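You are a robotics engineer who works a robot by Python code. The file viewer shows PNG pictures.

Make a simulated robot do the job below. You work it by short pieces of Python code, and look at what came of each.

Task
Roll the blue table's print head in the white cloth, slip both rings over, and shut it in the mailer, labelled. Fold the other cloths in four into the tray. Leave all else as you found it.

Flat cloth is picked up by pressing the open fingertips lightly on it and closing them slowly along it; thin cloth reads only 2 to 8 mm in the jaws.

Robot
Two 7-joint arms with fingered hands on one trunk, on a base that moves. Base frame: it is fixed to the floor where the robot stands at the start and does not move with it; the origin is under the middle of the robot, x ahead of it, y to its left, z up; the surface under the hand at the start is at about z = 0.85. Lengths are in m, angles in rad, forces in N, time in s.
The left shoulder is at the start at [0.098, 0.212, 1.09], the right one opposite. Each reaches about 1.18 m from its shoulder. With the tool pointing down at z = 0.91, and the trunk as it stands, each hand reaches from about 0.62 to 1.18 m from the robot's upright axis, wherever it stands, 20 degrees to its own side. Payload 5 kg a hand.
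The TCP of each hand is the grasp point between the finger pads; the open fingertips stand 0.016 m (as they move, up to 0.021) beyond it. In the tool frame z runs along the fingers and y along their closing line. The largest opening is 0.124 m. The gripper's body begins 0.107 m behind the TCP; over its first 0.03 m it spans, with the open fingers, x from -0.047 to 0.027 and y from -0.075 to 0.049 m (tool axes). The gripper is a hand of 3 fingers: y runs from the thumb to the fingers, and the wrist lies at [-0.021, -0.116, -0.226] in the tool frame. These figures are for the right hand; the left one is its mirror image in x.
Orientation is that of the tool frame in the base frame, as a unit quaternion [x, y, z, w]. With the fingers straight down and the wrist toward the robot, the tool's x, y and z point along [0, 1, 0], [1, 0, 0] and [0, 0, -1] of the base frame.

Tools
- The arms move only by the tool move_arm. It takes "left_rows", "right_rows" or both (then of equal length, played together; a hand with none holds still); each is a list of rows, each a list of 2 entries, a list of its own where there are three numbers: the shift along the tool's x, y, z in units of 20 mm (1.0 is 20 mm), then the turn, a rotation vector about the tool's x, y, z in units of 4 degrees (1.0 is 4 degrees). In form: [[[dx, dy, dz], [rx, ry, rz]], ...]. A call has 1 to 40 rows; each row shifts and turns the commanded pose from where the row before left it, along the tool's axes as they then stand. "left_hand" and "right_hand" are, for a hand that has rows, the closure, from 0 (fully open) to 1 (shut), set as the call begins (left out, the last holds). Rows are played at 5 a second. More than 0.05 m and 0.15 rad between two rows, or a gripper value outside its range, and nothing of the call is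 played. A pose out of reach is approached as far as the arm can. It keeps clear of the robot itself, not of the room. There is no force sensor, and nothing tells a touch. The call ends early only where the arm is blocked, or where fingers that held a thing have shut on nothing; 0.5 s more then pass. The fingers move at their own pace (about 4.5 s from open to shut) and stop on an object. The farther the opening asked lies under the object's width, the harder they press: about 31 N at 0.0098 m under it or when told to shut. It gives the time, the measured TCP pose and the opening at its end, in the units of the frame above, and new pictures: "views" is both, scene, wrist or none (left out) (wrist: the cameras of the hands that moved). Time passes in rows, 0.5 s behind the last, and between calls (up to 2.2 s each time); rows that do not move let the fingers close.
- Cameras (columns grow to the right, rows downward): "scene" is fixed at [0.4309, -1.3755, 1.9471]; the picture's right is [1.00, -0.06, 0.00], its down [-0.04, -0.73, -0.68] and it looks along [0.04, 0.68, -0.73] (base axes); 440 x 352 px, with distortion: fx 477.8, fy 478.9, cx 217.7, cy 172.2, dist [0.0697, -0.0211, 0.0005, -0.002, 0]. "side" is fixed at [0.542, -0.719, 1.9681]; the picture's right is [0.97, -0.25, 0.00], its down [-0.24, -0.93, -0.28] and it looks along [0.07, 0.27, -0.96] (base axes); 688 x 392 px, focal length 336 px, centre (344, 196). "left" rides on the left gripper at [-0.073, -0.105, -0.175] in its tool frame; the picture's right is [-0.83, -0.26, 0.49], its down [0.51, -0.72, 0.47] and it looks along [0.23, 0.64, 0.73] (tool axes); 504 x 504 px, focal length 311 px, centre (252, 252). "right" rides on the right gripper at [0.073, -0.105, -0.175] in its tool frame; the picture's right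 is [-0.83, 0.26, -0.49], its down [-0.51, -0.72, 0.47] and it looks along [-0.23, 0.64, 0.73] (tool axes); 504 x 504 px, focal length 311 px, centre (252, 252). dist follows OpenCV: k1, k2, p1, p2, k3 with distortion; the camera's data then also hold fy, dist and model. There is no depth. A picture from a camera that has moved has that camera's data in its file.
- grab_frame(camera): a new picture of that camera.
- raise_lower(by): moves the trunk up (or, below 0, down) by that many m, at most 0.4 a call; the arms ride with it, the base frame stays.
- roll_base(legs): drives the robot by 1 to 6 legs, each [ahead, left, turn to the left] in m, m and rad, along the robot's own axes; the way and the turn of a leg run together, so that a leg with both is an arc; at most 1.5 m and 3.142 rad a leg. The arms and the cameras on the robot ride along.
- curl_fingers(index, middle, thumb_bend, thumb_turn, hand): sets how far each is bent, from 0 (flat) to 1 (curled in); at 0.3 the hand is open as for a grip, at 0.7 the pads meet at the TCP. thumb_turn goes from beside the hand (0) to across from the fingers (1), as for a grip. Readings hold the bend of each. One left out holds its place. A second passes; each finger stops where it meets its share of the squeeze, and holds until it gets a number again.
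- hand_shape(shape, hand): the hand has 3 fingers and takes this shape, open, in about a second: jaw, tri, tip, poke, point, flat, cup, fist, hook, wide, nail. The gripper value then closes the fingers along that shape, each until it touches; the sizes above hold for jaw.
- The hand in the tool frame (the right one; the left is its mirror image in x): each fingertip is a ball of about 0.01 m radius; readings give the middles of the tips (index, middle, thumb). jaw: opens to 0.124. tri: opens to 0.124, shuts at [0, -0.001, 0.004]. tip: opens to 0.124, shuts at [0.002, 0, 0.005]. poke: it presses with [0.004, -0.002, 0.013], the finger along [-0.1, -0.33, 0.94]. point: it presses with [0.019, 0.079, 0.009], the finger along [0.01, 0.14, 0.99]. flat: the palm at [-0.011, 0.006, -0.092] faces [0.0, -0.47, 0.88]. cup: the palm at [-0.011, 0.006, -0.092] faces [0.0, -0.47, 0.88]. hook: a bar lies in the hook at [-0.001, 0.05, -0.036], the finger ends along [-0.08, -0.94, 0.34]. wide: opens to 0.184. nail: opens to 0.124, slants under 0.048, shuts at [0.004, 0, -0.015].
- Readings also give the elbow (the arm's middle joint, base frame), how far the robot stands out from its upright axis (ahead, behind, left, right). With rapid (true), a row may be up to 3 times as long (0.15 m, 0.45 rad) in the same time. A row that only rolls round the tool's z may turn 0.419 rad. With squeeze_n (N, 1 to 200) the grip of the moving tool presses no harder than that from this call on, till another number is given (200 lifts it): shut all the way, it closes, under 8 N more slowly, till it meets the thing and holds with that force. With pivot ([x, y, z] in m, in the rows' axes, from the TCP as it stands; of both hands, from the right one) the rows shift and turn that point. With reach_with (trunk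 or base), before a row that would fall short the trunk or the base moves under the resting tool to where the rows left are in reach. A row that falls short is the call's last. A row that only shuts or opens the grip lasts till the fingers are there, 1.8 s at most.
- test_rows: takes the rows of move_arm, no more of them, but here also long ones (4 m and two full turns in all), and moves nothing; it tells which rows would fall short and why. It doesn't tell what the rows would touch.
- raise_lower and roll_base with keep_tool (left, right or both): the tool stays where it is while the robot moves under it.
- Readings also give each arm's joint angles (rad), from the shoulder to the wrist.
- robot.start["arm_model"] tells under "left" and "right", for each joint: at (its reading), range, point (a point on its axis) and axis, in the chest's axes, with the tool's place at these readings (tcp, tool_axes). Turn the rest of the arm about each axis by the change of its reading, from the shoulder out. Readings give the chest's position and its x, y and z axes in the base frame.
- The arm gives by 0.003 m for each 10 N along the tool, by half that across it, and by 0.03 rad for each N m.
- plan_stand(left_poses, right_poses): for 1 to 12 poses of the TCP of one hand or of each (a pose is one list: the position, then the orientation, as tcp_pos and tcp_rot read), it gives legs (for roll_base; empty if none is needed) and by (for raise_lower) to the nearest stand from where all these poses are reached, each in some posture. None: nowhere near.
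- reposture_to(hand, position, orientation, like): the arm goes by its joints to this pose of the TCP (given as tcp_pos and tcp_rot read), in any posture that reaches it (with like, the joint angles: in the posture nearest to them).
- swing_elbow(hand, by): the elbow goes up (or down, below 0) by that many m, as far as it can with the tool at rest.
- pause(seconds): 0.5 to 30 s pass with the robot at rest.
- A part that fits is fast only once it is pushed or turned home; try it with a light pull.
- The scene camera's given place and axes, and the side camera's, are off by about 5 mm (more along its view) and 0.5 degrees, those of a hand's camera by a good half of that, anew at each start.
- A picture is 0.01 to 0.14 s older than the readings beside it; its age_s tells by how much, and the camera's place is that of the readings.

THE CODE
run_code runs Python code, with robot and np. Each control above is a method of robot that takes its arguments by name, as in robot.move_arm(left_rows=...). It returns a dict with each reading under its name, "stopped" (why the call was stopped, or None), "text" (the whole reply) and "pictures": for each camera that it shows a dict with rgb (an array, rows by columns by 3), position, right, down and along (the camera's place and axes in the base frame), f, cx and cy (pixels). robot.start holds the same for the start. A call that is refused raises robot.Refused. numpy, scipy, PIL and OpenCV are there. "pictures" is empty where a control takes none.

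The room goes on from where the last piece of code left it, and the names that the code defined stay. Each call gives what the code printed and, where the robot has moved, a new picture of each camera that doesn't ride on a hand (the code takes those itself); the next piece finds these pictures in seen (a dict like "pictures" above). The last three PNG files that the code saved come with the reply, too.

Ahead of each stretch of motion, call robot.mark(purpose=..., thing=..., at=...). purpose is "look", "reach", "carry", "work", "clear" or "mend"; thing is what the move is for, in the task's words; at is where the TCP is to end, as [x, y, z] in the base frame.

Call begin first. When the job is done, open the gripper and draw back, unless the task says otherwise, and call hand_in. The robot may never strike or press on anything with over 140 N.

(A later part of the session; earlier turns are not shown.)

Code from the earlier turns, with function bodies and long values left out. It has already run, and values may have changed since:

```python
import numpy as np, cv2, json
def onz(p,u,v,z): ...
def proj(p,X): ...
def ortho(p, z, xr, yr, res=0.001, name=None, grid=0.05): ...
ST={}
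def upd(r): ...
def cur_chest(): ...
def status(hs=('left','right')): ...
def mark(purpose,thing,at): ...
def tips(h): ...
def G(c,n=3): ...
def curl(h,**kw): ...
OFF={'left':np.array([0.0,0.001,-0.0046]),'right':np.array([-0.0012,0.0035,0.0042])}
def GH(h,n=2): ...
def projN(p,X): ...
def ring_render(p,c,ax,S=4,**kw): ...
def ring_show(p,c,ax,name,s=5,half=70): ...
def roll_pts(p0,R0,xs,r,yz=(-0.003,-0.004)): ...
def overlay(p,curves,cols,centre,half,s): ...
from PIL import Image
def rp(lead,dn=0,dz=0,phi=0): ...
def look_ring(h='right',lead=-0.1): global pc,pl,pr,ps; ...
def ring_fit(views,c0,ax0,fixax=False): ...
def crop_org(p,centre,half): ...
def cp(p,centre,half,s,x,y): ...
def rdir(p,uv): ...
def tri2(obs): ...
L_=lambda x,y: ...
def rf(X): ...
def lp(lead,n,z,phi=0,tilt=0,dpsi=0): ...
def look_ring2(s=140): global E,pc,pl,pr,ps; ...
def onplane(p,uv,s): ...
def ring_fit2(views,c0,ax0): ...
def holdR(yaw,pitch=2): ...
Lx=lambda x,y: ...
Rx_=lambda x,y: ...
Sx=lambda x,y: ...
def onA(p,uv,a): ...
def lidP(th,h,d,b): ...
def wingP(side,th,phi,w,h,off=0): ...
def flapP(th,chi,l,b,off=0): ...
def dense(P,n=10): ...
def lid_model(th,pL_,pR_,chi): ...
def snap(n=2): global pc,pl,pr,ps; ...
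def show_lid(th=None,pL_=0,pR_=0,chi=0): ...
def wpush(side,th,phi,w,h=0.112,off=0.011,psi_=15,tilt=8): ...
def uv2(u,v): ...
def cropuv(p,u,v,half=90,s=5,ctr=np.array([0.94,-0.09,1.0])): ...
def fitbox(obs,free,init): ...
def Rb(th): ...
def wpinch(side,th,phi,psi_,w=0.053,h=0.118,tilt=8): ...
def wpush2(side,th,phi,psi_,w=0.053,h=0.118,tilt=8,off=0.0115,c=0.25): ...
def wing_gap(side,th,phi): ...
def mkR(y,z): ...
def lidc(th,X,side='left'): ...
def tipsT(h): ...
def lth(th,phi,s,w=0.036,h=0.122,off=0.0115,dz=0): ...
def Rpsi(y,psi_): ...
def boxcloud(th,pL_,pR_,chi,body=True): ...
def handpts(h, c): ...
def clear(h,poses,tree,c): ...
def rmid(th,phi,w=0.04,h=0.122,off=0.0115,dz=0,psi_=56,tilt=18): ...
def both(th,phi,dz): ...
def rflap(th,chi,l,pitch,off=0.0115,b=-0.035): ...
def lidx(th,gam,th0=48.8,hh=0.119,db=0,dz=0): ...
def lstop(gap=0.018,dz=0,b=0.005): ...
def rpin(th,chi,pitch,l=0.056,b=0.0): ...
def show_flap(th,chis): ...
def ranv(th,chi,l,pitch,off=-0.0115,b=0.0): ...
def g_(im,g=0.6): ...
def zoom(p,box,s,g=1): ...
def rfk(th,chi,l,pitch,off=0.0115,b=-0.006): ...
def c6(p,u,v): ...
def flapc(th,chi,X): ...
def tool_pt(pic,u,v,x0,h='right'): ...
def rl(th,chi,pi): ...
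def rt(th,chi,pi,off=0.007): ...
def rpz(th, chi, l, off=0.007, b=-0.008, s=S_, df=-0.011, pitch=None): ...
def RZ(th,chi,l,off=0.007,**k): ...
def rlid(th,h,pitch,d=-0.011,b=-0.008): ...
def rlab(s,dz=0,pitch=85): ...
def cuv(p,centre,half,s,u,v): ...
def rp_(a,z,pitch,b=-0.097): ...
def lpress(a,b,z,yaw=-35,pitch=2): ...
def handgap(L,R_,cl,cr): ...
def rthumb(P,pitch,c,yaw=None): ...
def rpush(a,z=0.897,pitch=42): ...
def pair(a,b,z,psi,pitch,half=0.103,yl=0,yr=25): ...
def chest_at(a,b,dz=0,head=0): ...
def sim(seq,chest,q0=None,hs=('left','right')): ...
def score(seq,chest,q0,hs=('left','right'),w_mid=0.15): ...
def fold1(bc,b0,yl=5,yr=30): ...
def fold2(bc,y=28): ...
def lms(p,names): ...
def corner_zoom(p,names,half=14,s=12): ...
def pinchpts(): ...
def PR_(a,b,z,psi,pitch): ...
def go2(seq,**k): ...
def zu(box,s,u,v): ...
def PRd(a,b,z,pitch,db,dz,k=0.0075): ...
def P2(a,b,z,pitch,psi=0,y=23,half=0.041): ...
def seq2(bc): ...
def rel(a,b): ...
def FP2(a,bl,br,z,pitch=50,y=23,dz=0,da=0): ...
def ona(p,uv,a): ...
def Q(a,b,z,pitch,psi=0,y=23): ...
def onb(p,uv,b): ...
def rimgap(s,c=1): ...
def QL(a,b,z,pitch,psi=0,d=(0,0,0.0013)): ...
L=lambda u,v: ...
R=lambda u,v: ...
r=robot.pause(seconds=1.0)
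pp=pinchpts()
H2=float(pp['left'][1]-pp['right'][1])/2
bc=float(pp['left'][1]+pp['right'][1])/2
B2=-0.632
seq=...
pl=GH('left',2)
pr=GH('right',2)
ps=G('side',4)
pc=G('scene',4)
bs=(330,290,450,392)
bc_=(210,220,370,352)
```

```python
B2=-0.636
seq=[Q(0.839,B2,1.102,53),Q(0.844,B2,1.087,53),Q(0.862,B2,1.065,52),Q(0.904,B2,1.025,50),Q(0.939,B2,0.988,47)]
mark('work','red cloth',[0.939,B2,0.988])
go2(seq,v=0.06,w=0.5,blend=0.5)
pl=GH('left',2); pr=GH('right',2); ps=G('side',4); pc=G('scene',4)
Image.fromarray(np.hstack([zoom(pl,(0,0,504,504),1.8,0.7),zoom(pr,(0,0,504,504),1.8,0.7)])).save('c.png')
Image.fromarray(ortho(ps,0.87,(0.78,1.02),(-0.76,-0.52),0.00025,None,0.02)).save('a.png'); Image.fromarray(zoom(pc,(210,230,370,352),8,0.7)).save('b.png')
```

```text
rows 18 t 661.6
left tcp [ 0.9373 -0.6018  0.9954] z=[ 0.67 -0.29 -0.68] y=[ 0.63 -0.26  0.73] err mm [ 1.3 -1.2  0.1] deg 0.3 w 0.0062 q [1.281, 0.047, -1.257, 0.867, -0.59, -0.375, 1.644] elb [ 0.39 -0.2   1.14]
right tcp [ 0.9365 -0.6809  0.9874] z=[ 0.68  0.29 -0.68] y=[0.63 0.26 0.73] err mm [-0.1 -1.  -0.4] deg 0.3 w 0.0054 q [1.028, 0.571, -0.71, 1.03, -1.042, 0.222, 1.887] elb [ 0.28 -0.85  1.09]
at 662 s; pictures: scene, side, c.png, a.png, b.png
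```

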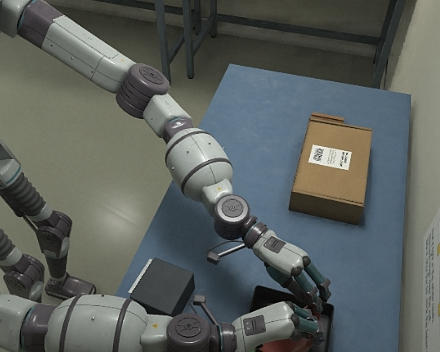

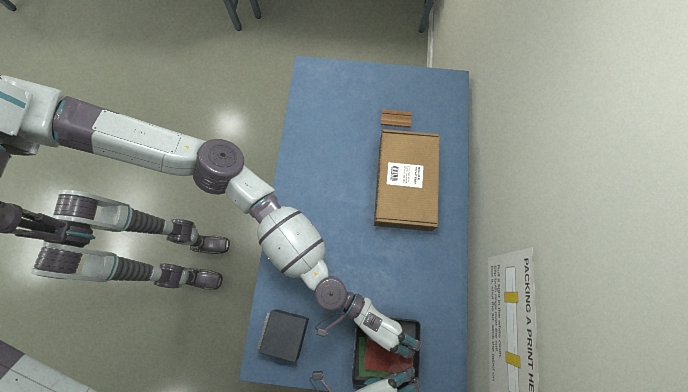

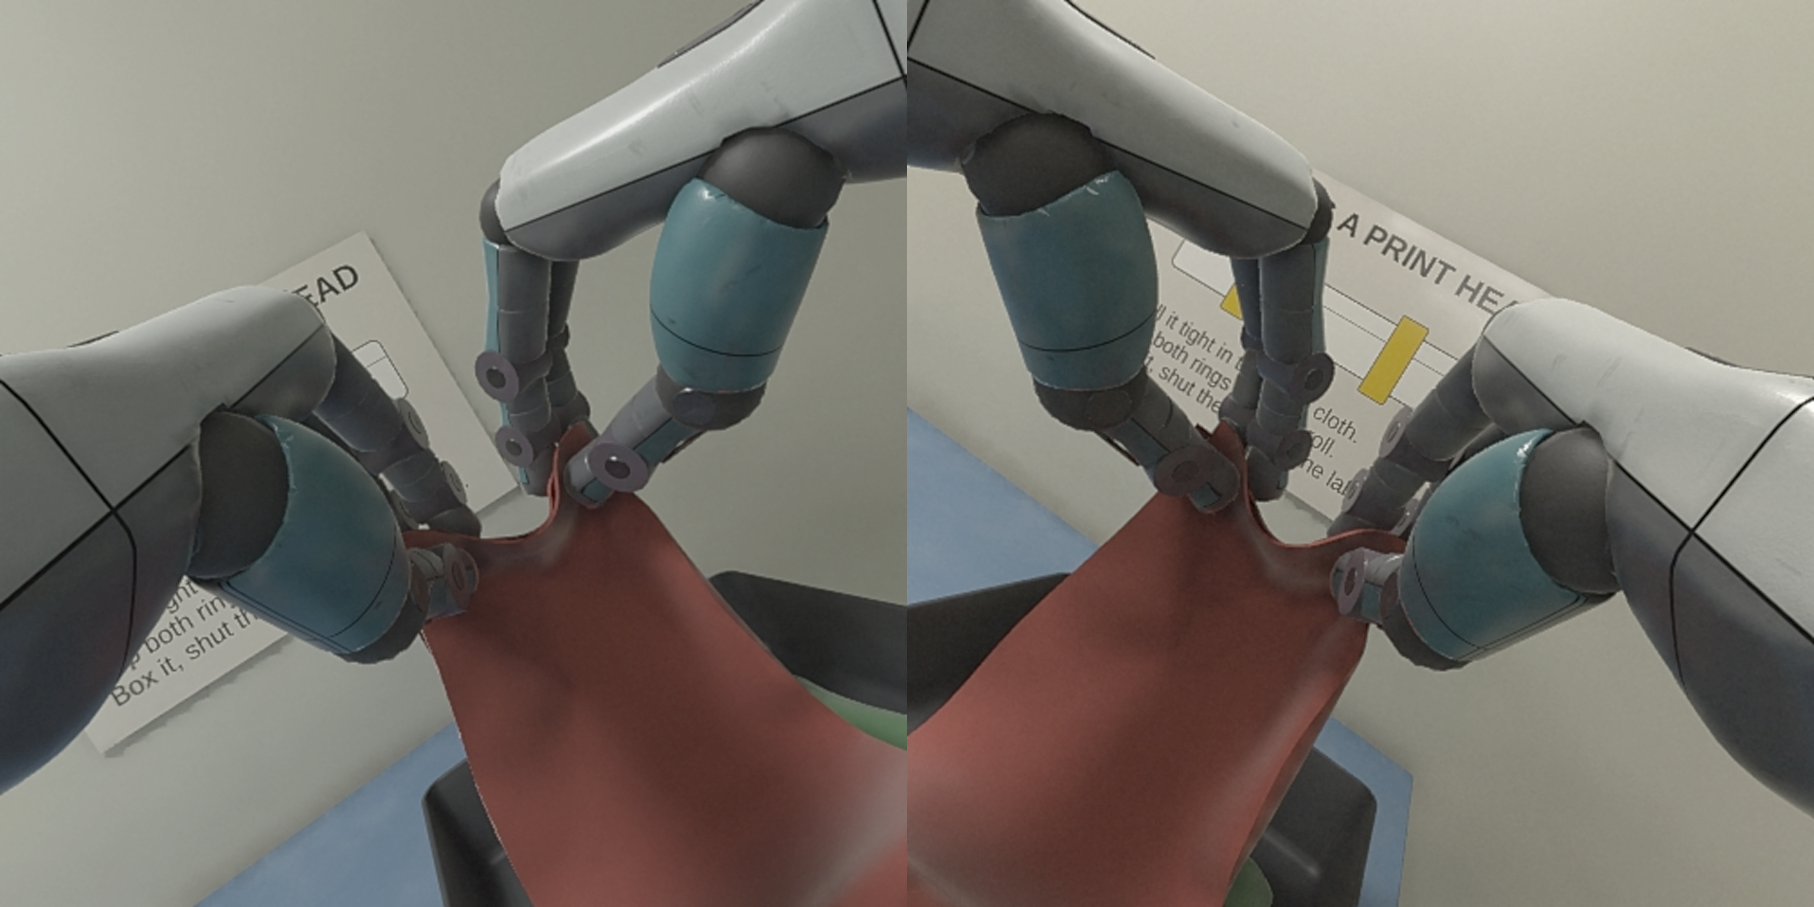

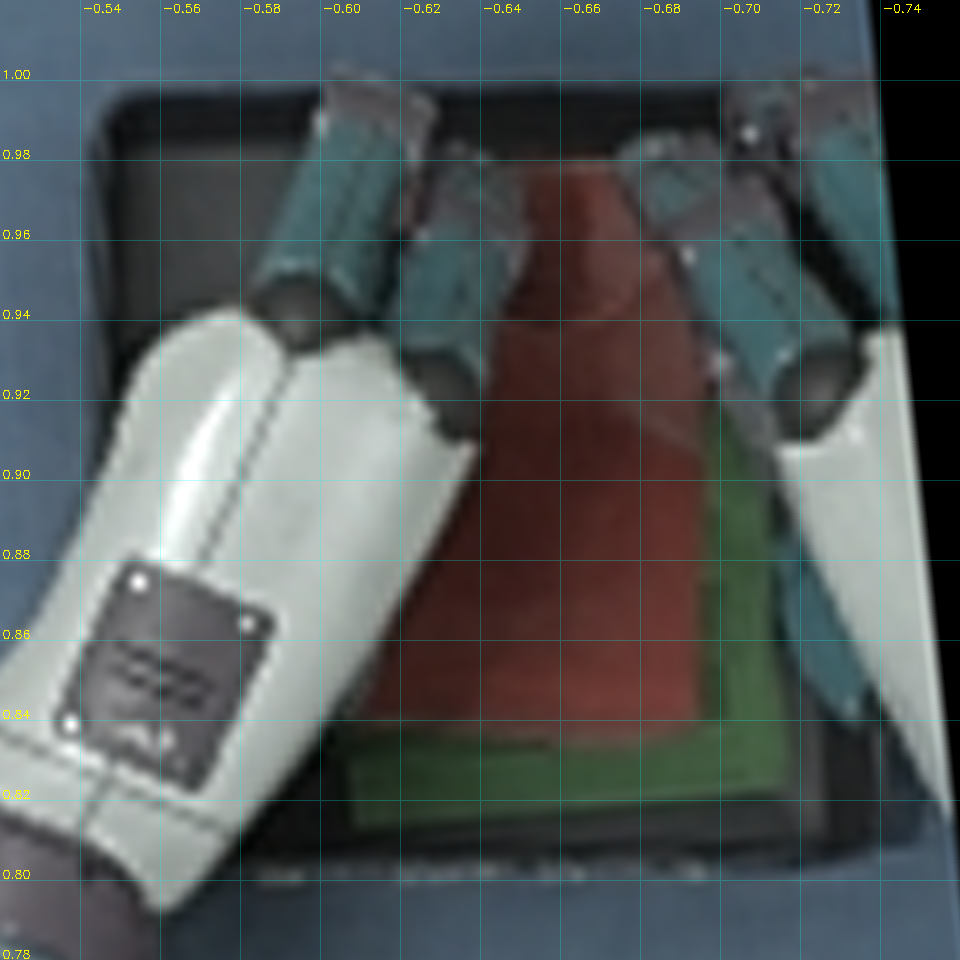

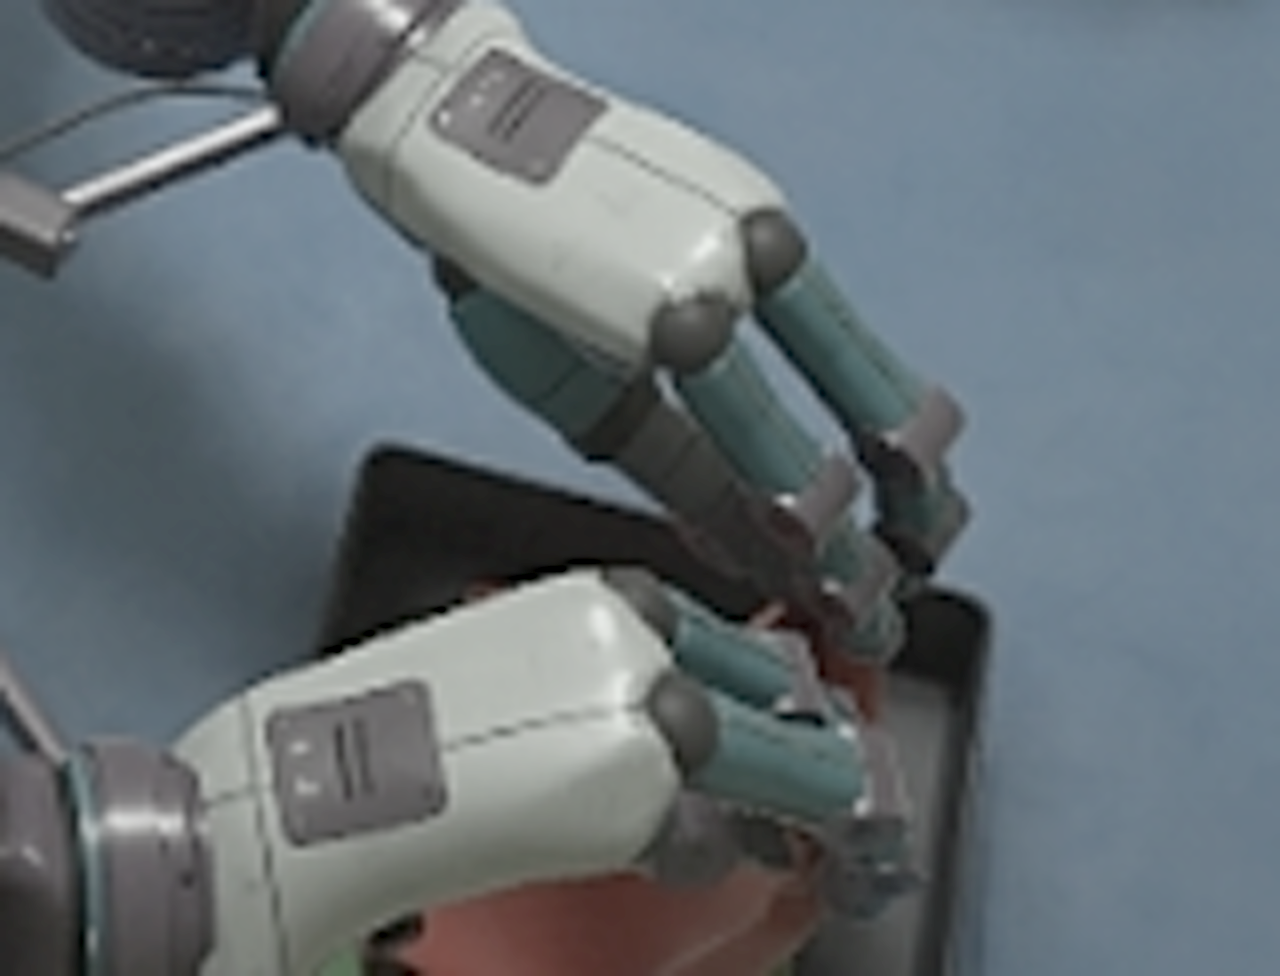

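```python
pc=G('scene',8); ps=G('side',6); pl=GH('left',4); pr=GH('right',4)
for z in(0.86,0.875,0.89): print(onz(pc,*zu((210,230),8,487,583),z).round(4))
Image.fromarray(zoom(pc,(245,280,315,352),14,0.55)).save('a.png')
Image.fromarray(zoom(ps,(350,310,425,392),13,0.55)).save('b.png')
print(proj(pr,np.array([0.84,-0.57,0.865])),proj(pl,np.array([0.84,-0.57,0.865])),proj(pr,np.array([0.89,-0.57,0.865])))
```

```text
[ 0.8457 -0.5619  0.86  ]
[ 0.8462 -0.5699  0.875 ]
[ 0.8468 -0.5779  0.89  ]
[-115.81998327  452.51355557] [393.70074961 675.94567483] [ -8.38889474 406.25322486]
at 662 s; pictures: a.png, b.png
```

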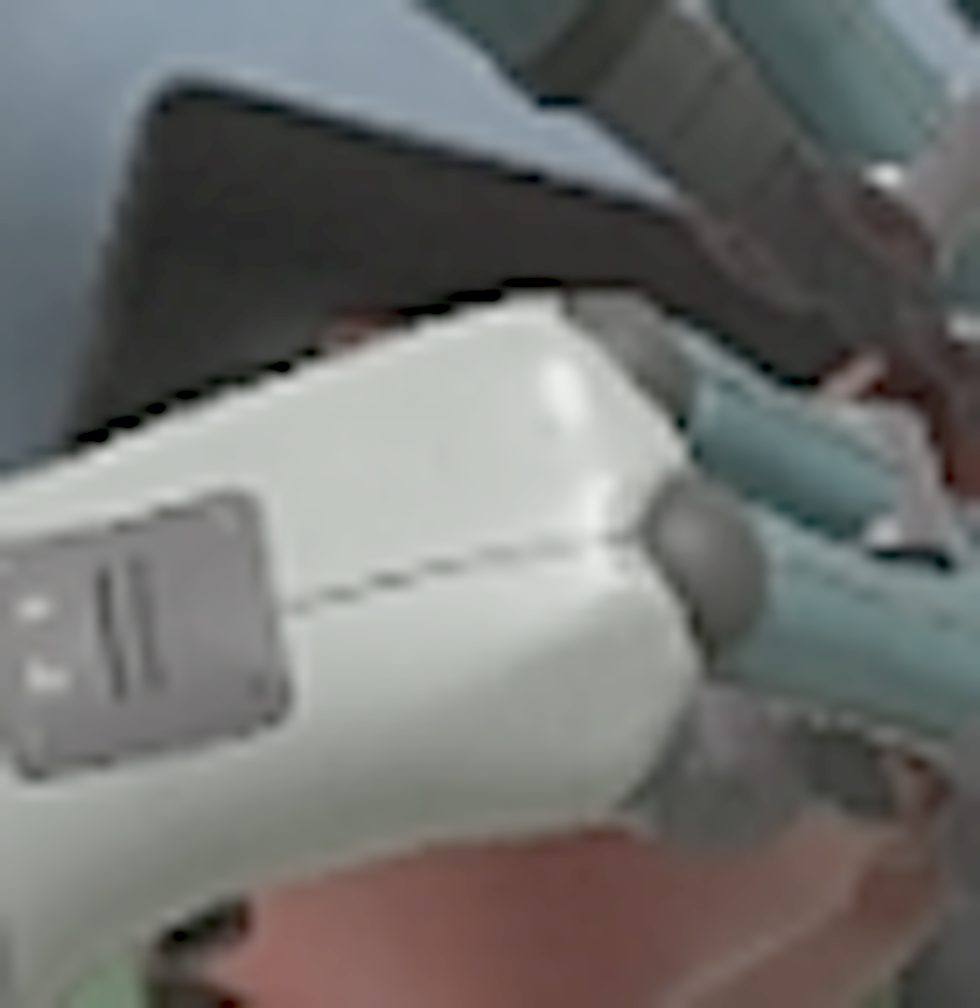

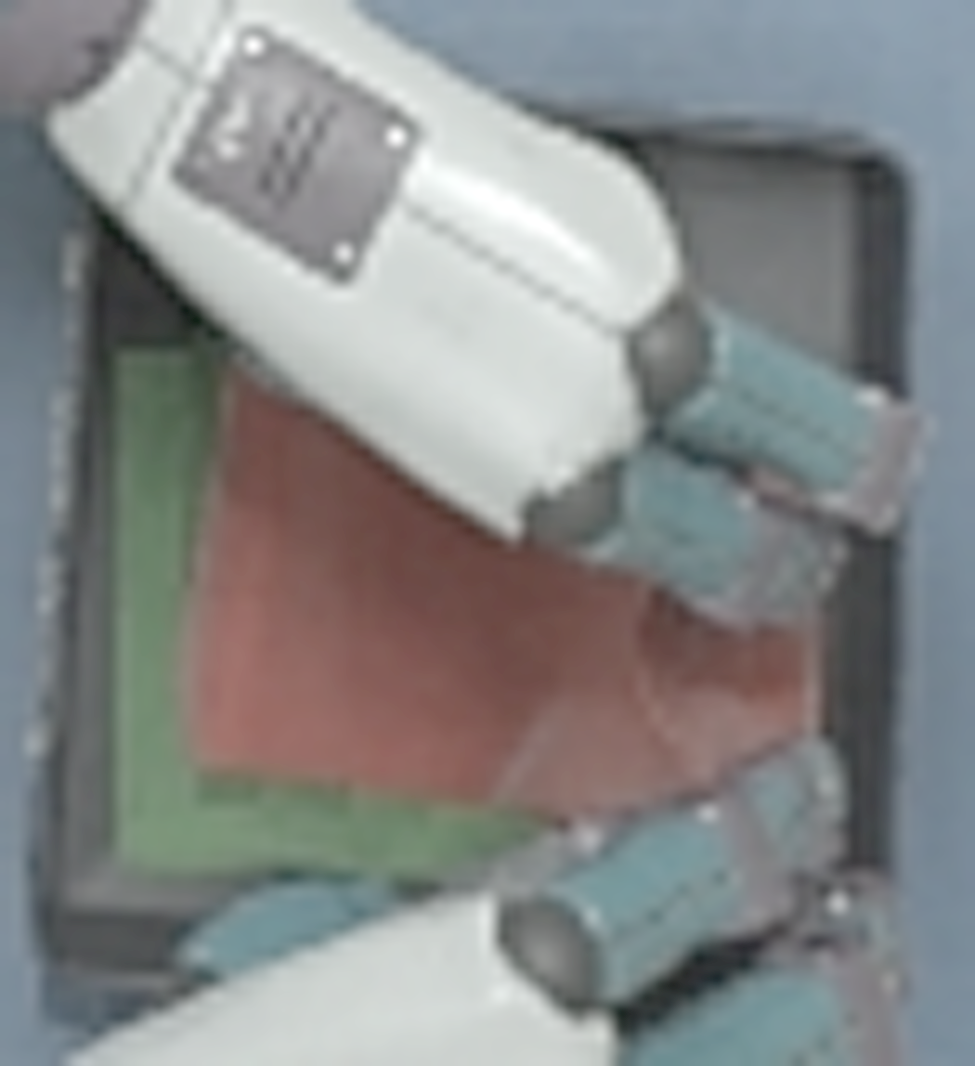

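```python
seq=[Q(0.952,B2,0.965,44),Q(0.943,B2,0.944,41,-1),Q(0.910,B2+0.001,0.928,39,-2),Q(0.881,B2+0.002,0.917,38,-2)]
print([rimgap(s) for s in seq])
mark('work','red cloth',[0.881,B2,0.917])
go2(seq,v=0.055,w=0.4,blend=0.5)
pl=GH('left',3); pr=GH('right',3); ps=G('side',4); pc=G('scene',4)
Image.fromarray(np.hstack([zoom(pl,(190,190,430,450),3.8,0.6),zoom(pr,(60,190,300,450),3.8,0.6)])).save('c.png')
Image.fromarray(ortho(ps,0.882,(0.78,1.02),(-0.76,-0.52),0.00025,None,0.02)).save('a.png'); Image.fromarray(zoom(pc,(210,230,370,352),8,0.7)).save('b.png')
```

```text
[[66, 67], [49, 51], [35, 41], [24, 23]]
rows 14 t 665.0
left tcp [ 0.8808 -0.5996  0.9246] z=[ 0.55 -0.26 -0.79] y=[ 0.71 -0.34  0.61] err mm [ 1.  -0.8 -0.1] deg 0.4 w 0.0062 q [1.293, 0.122, -1.438, 1.002, -0.267, -0.449, 1.496] elb [ 0.39 -0.17  1.14]
right tcp [ 0.878  -0.6785  0.9171] z=[ 0.58  0.22 -0.79] y=[0.73 0.28 0.62] err mm [ 0.3 -1.  -0.2] deg 0.2 w 0.0054 q [1.206, 0.768, -1.321, 1.194, -0.998, -0.065, 2.258] elb [ 0.27 -0.92  1.16]
at 665 s; pictures: scene, side, c.png, a.png, b.png
```

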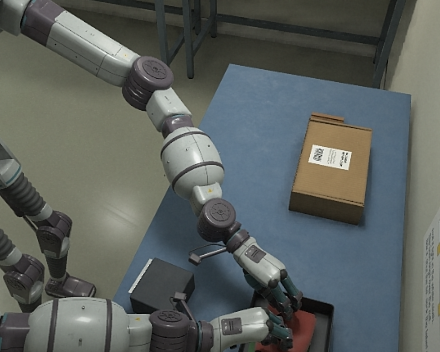

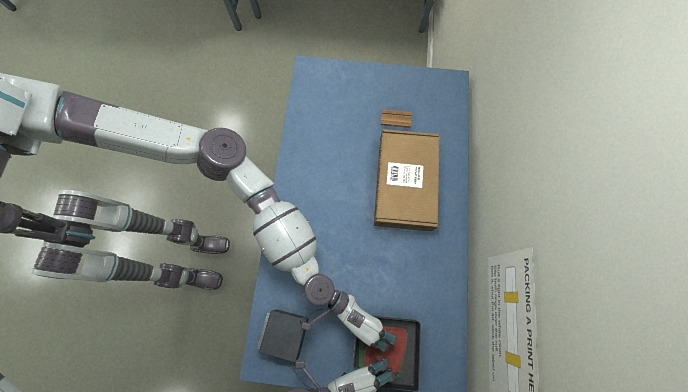

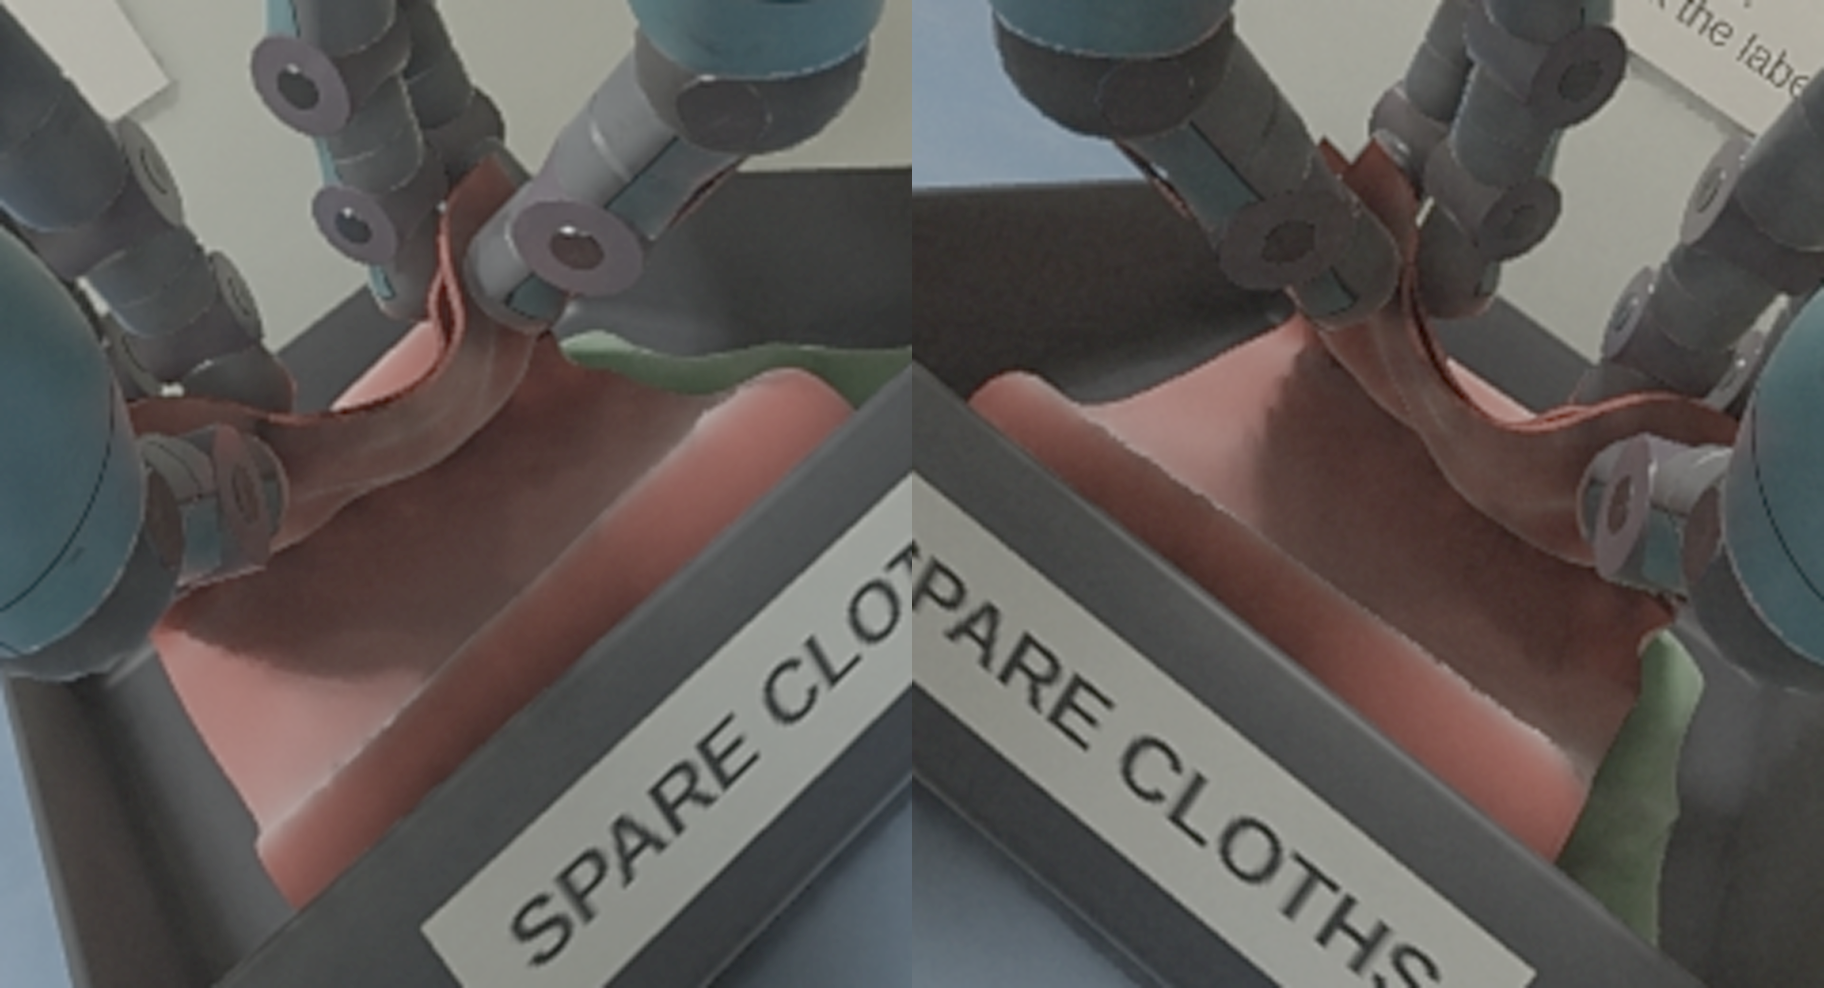

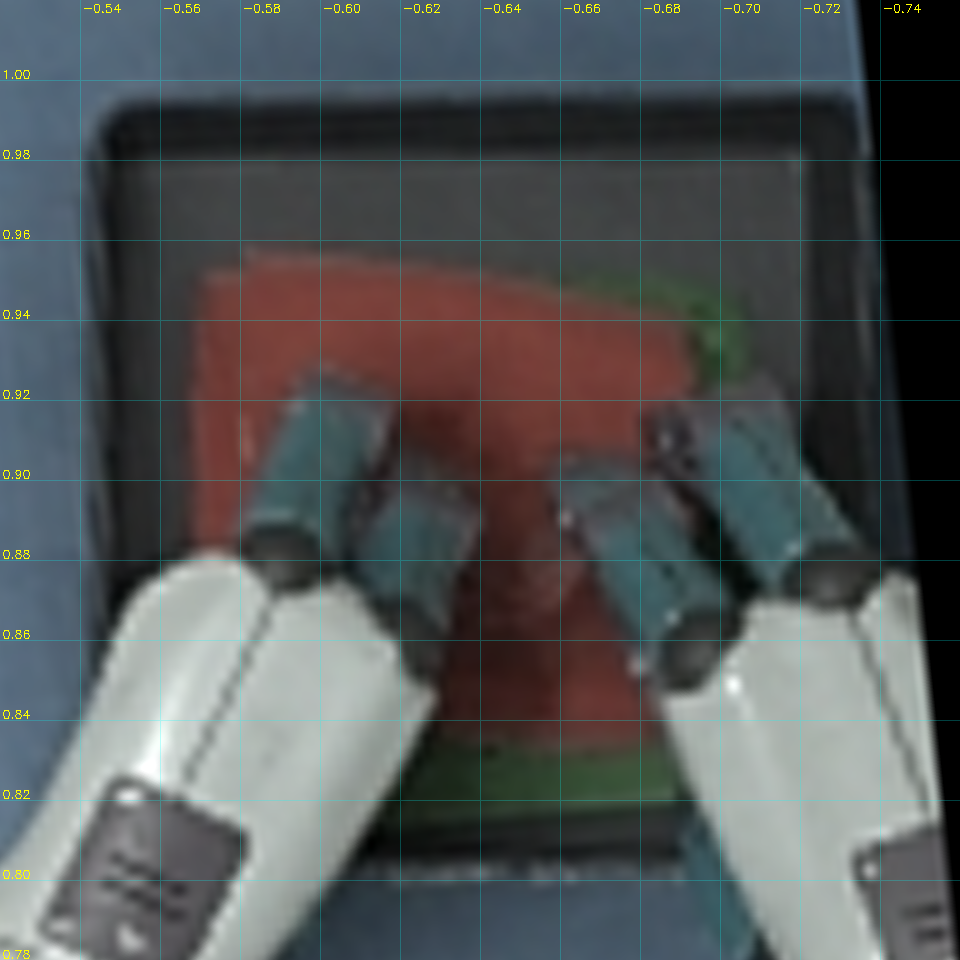

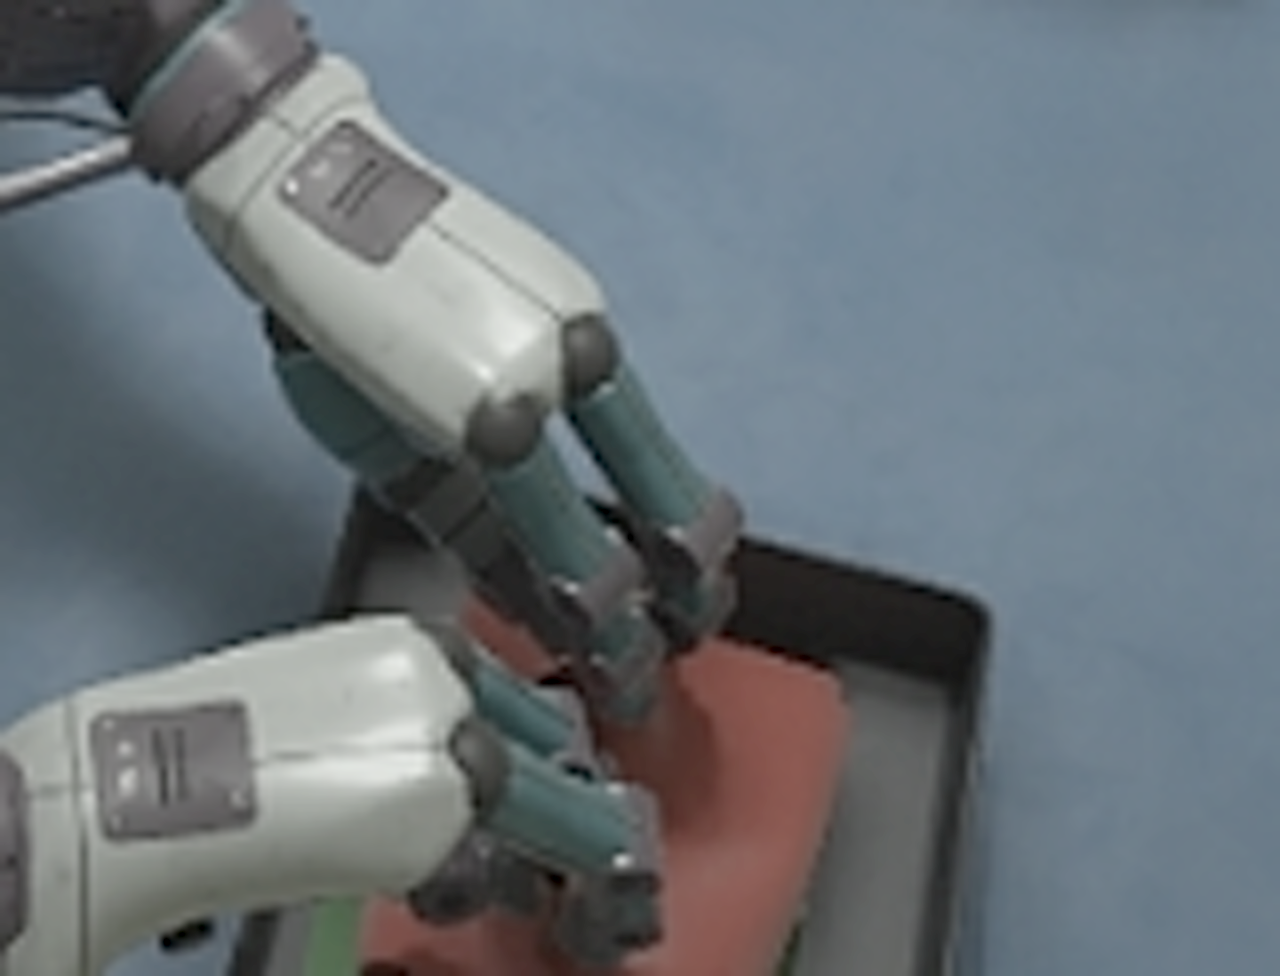

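```python
seq=[Q(0.90,B2,0.965,42),Q(0.928,B2,1.025,48),Q(0.945,B2,1.072,52)]
mark('mend','red cloth',[0.945,B2,1.072])
go2(seq,v=0.09,w=0.5,blend=0.5)
pl=GH('left',2); pr=GH('right',2); ps=G('side',6); pc=G('scene',6)
Image.fromarray(np.hstack([zoom(pl,(0,0,504,504),1.8,0.7),zoom(pr,(0,0,504,504),1.8,0.7)])).save('c.png')
Image.fromarray(ortho(ps,0.872,(0.78,1.02),(-0.76,-0.52),0.00025,None,0.02)).save('a.png'); Image.fromarray(zoom(pc,(230,260,350,352),11,0.65)).save('b.png')
```

```text
rows 12 t 667.8
left tcp [ 0.9422 -0.602   1.078 ] z=[ 0.72 -0.31 -0.62] y=[ 0.57 -0.24  0.79] err mm [ 0.4 -1.4 -1.1] deg 0.1 w 0.0062 q [1.351, 0.096, -1.279, 0.983, -0.555, -0.436, 1.648] elb [ 0.4  -0.18  1.16]
right tcp [ 0.9422 -0.6815  1.0711] z=[ 0.73  0.31 -0.62] y=[0.57 0.24 0.79] err mm [-0.1 -1.6 -0.5] deg 0.1 w 0.0054 q [1.07, 0.616, -0.707, 1.124, -1.108, 0.195, 2.005] elb [ 0.28 -0.87  1.11]
at 668 s; pictures: scene, side, c.png, a.png, b.png
```

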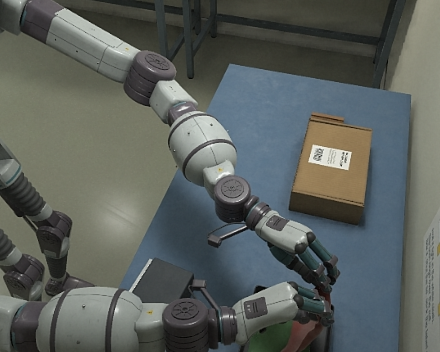

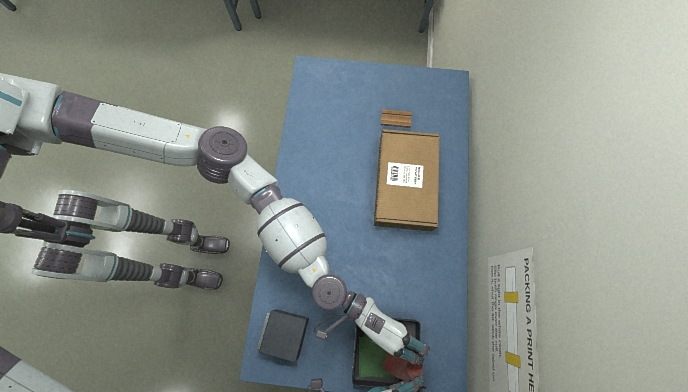

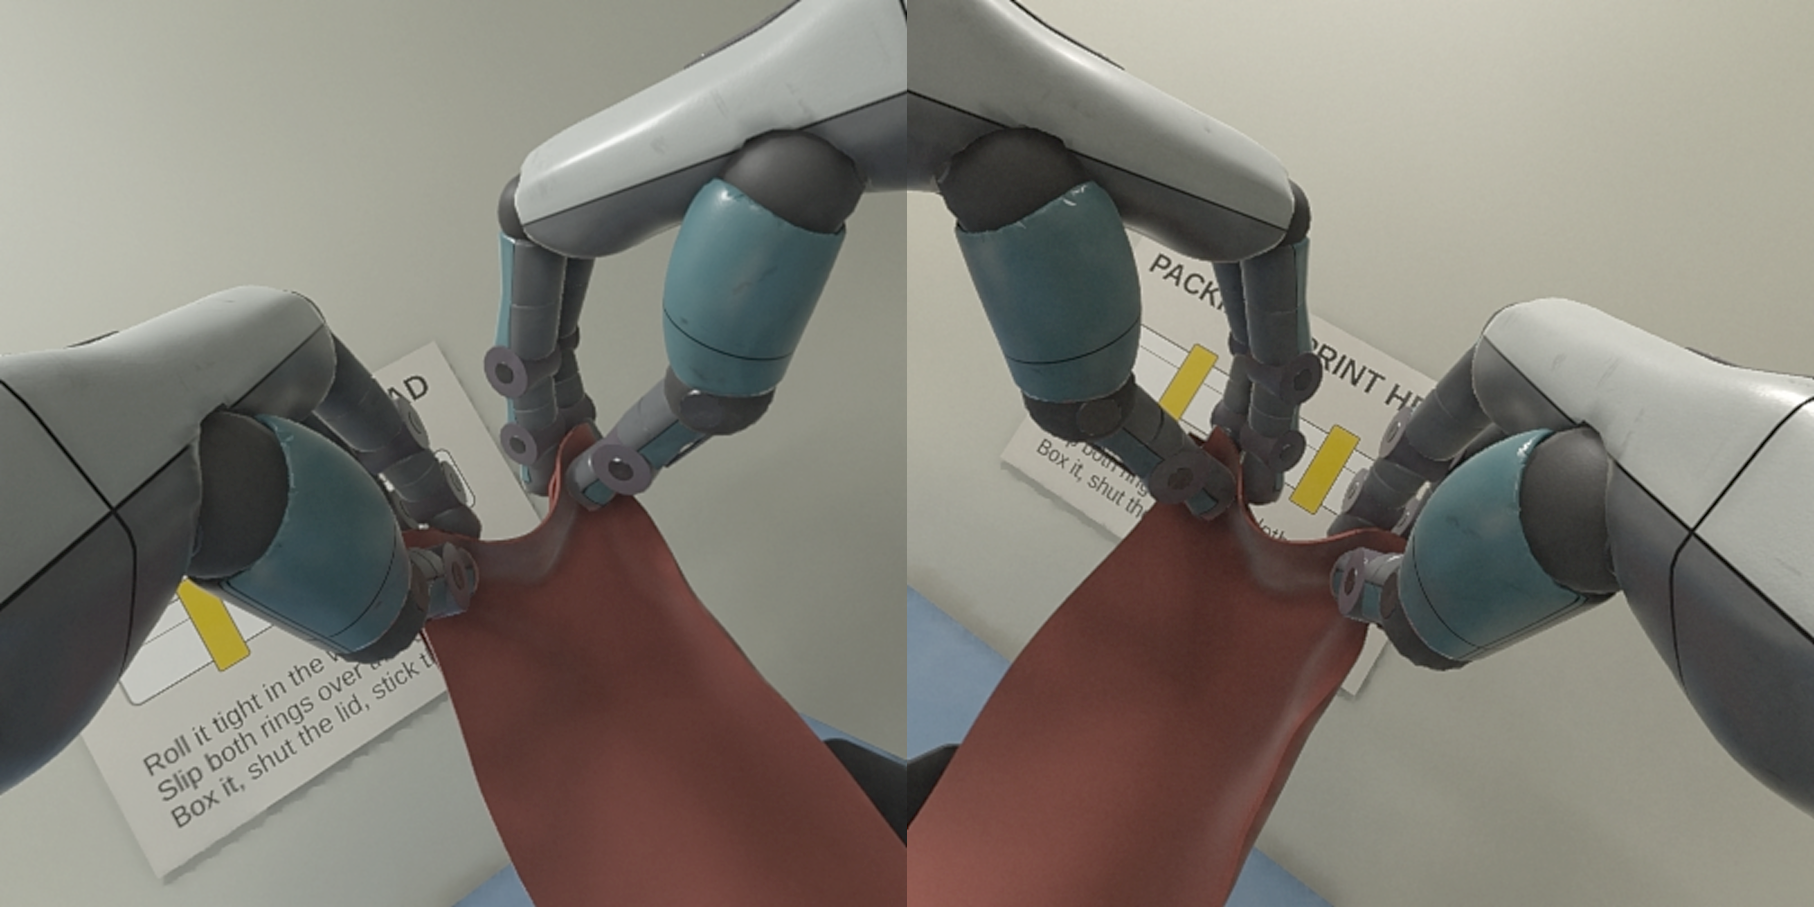

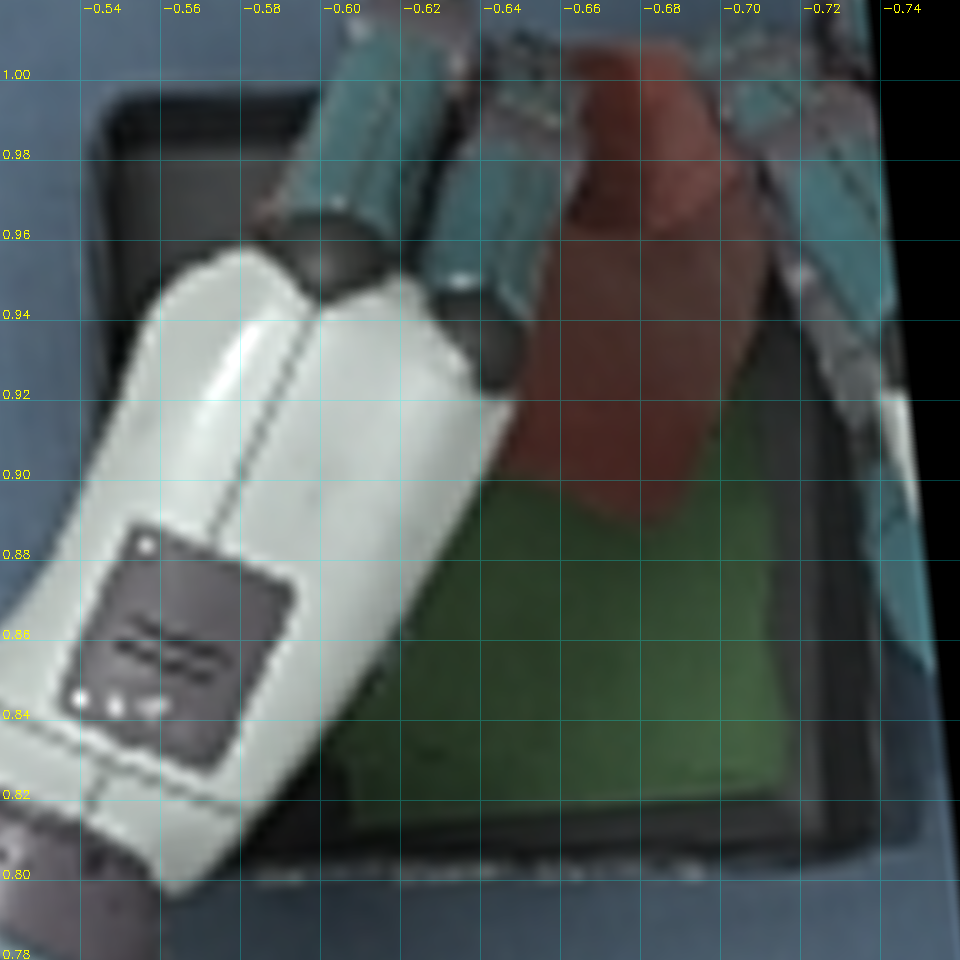

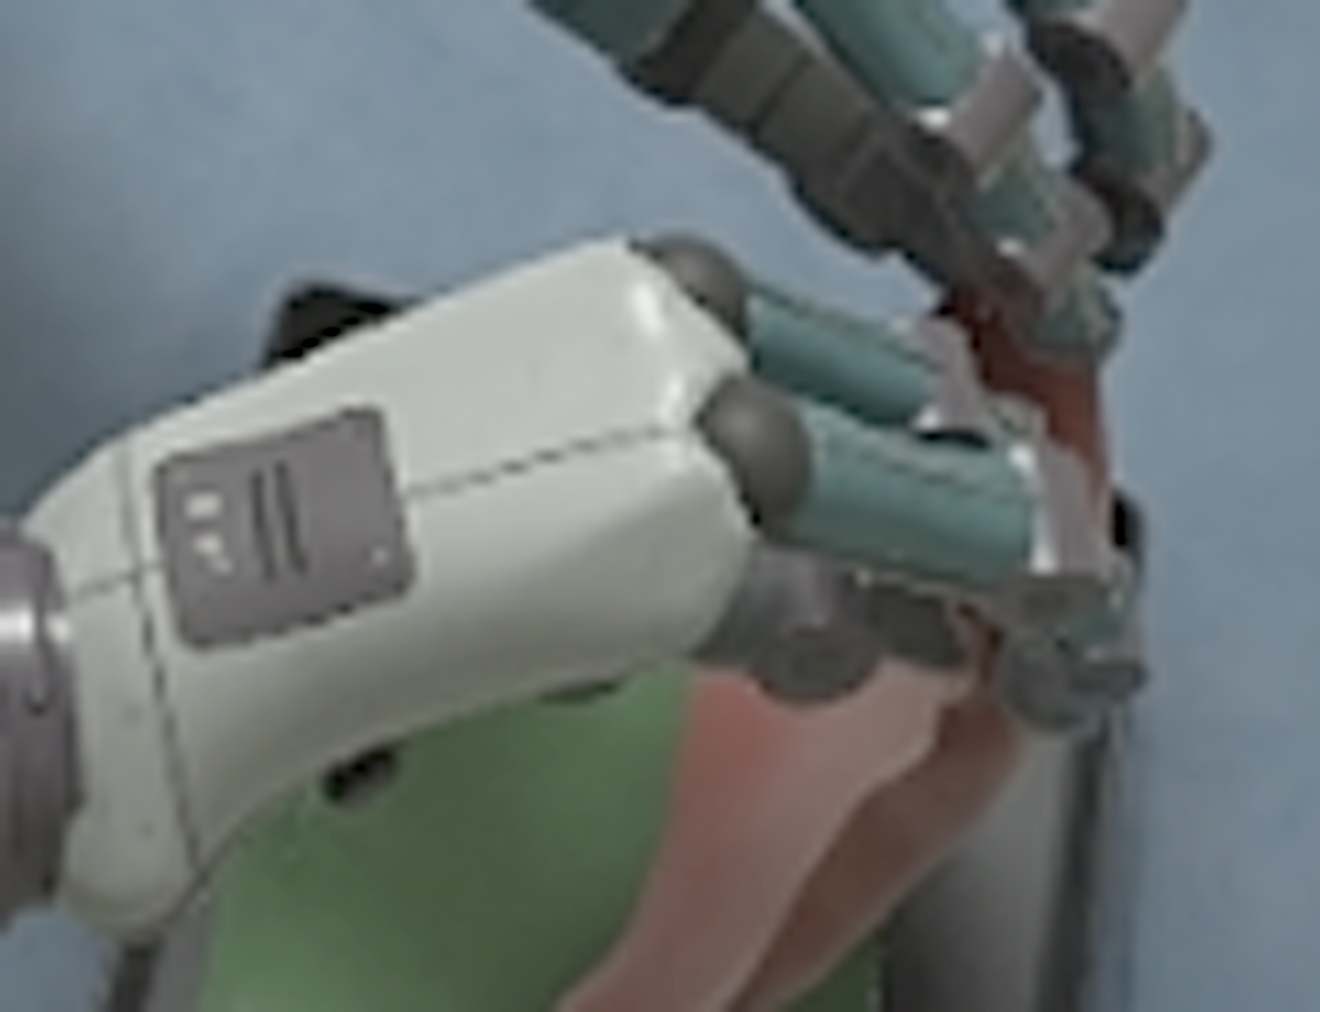

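```python
dL=(0,0,-0.0015)
seq=[QL(0.915,B2,1.115,53,2,dL),QL(0.85,B2,1.132,53,4,dL),QL(0.785,B2,1.128,53,4,dL),QL(0.776,B2,1.108,53,4,dL)]
mark('mend','red cloth',[0.776,B2,1.108])
go2(seq,v=0.10,w=0.5,blend=0.4)
pl=GH('left',2); pr=GH('right',2); ps=G('side',4); pc=G('scene',4)
Image.fromarray(zoom(ps,(320,290,440,392),9,0.7)).save('a.png'); Image.fromarray(zoom(pc,(190,220,350,352),8,0.7)).save('b.png')
```

```text
rows 13 t 671.5
left tcp [ 0.7711 -0.6014  1.1137] z=[ 0.75 -0.26 -0.6 ] y=[ 0.57 -0.2   0.8 ] err mm [ 1.  -0.5  0.2] deg 0.2 w 0.0062 q [1.278, 0.286, -1.349, 1.621, -0.421, -0.934, 1.468] elb [ 0.38 -0.09  1.14]
right tcp [ 0.7758 -0.6818  1.1092] z=[ 0.71  0.36 -0.6 ] y=[0.53 0.28 0.8 ] err mm [-0.2 -1.7  0.2] deg 0.4 w 0.0054 q [1.04, 1.049, -1.005, 1.686, -1.089, -0.094, 2.302] elb [ 0.17 -1.01  1.19]
at 672 s; pictures: scene, side, a.png, b.png
```

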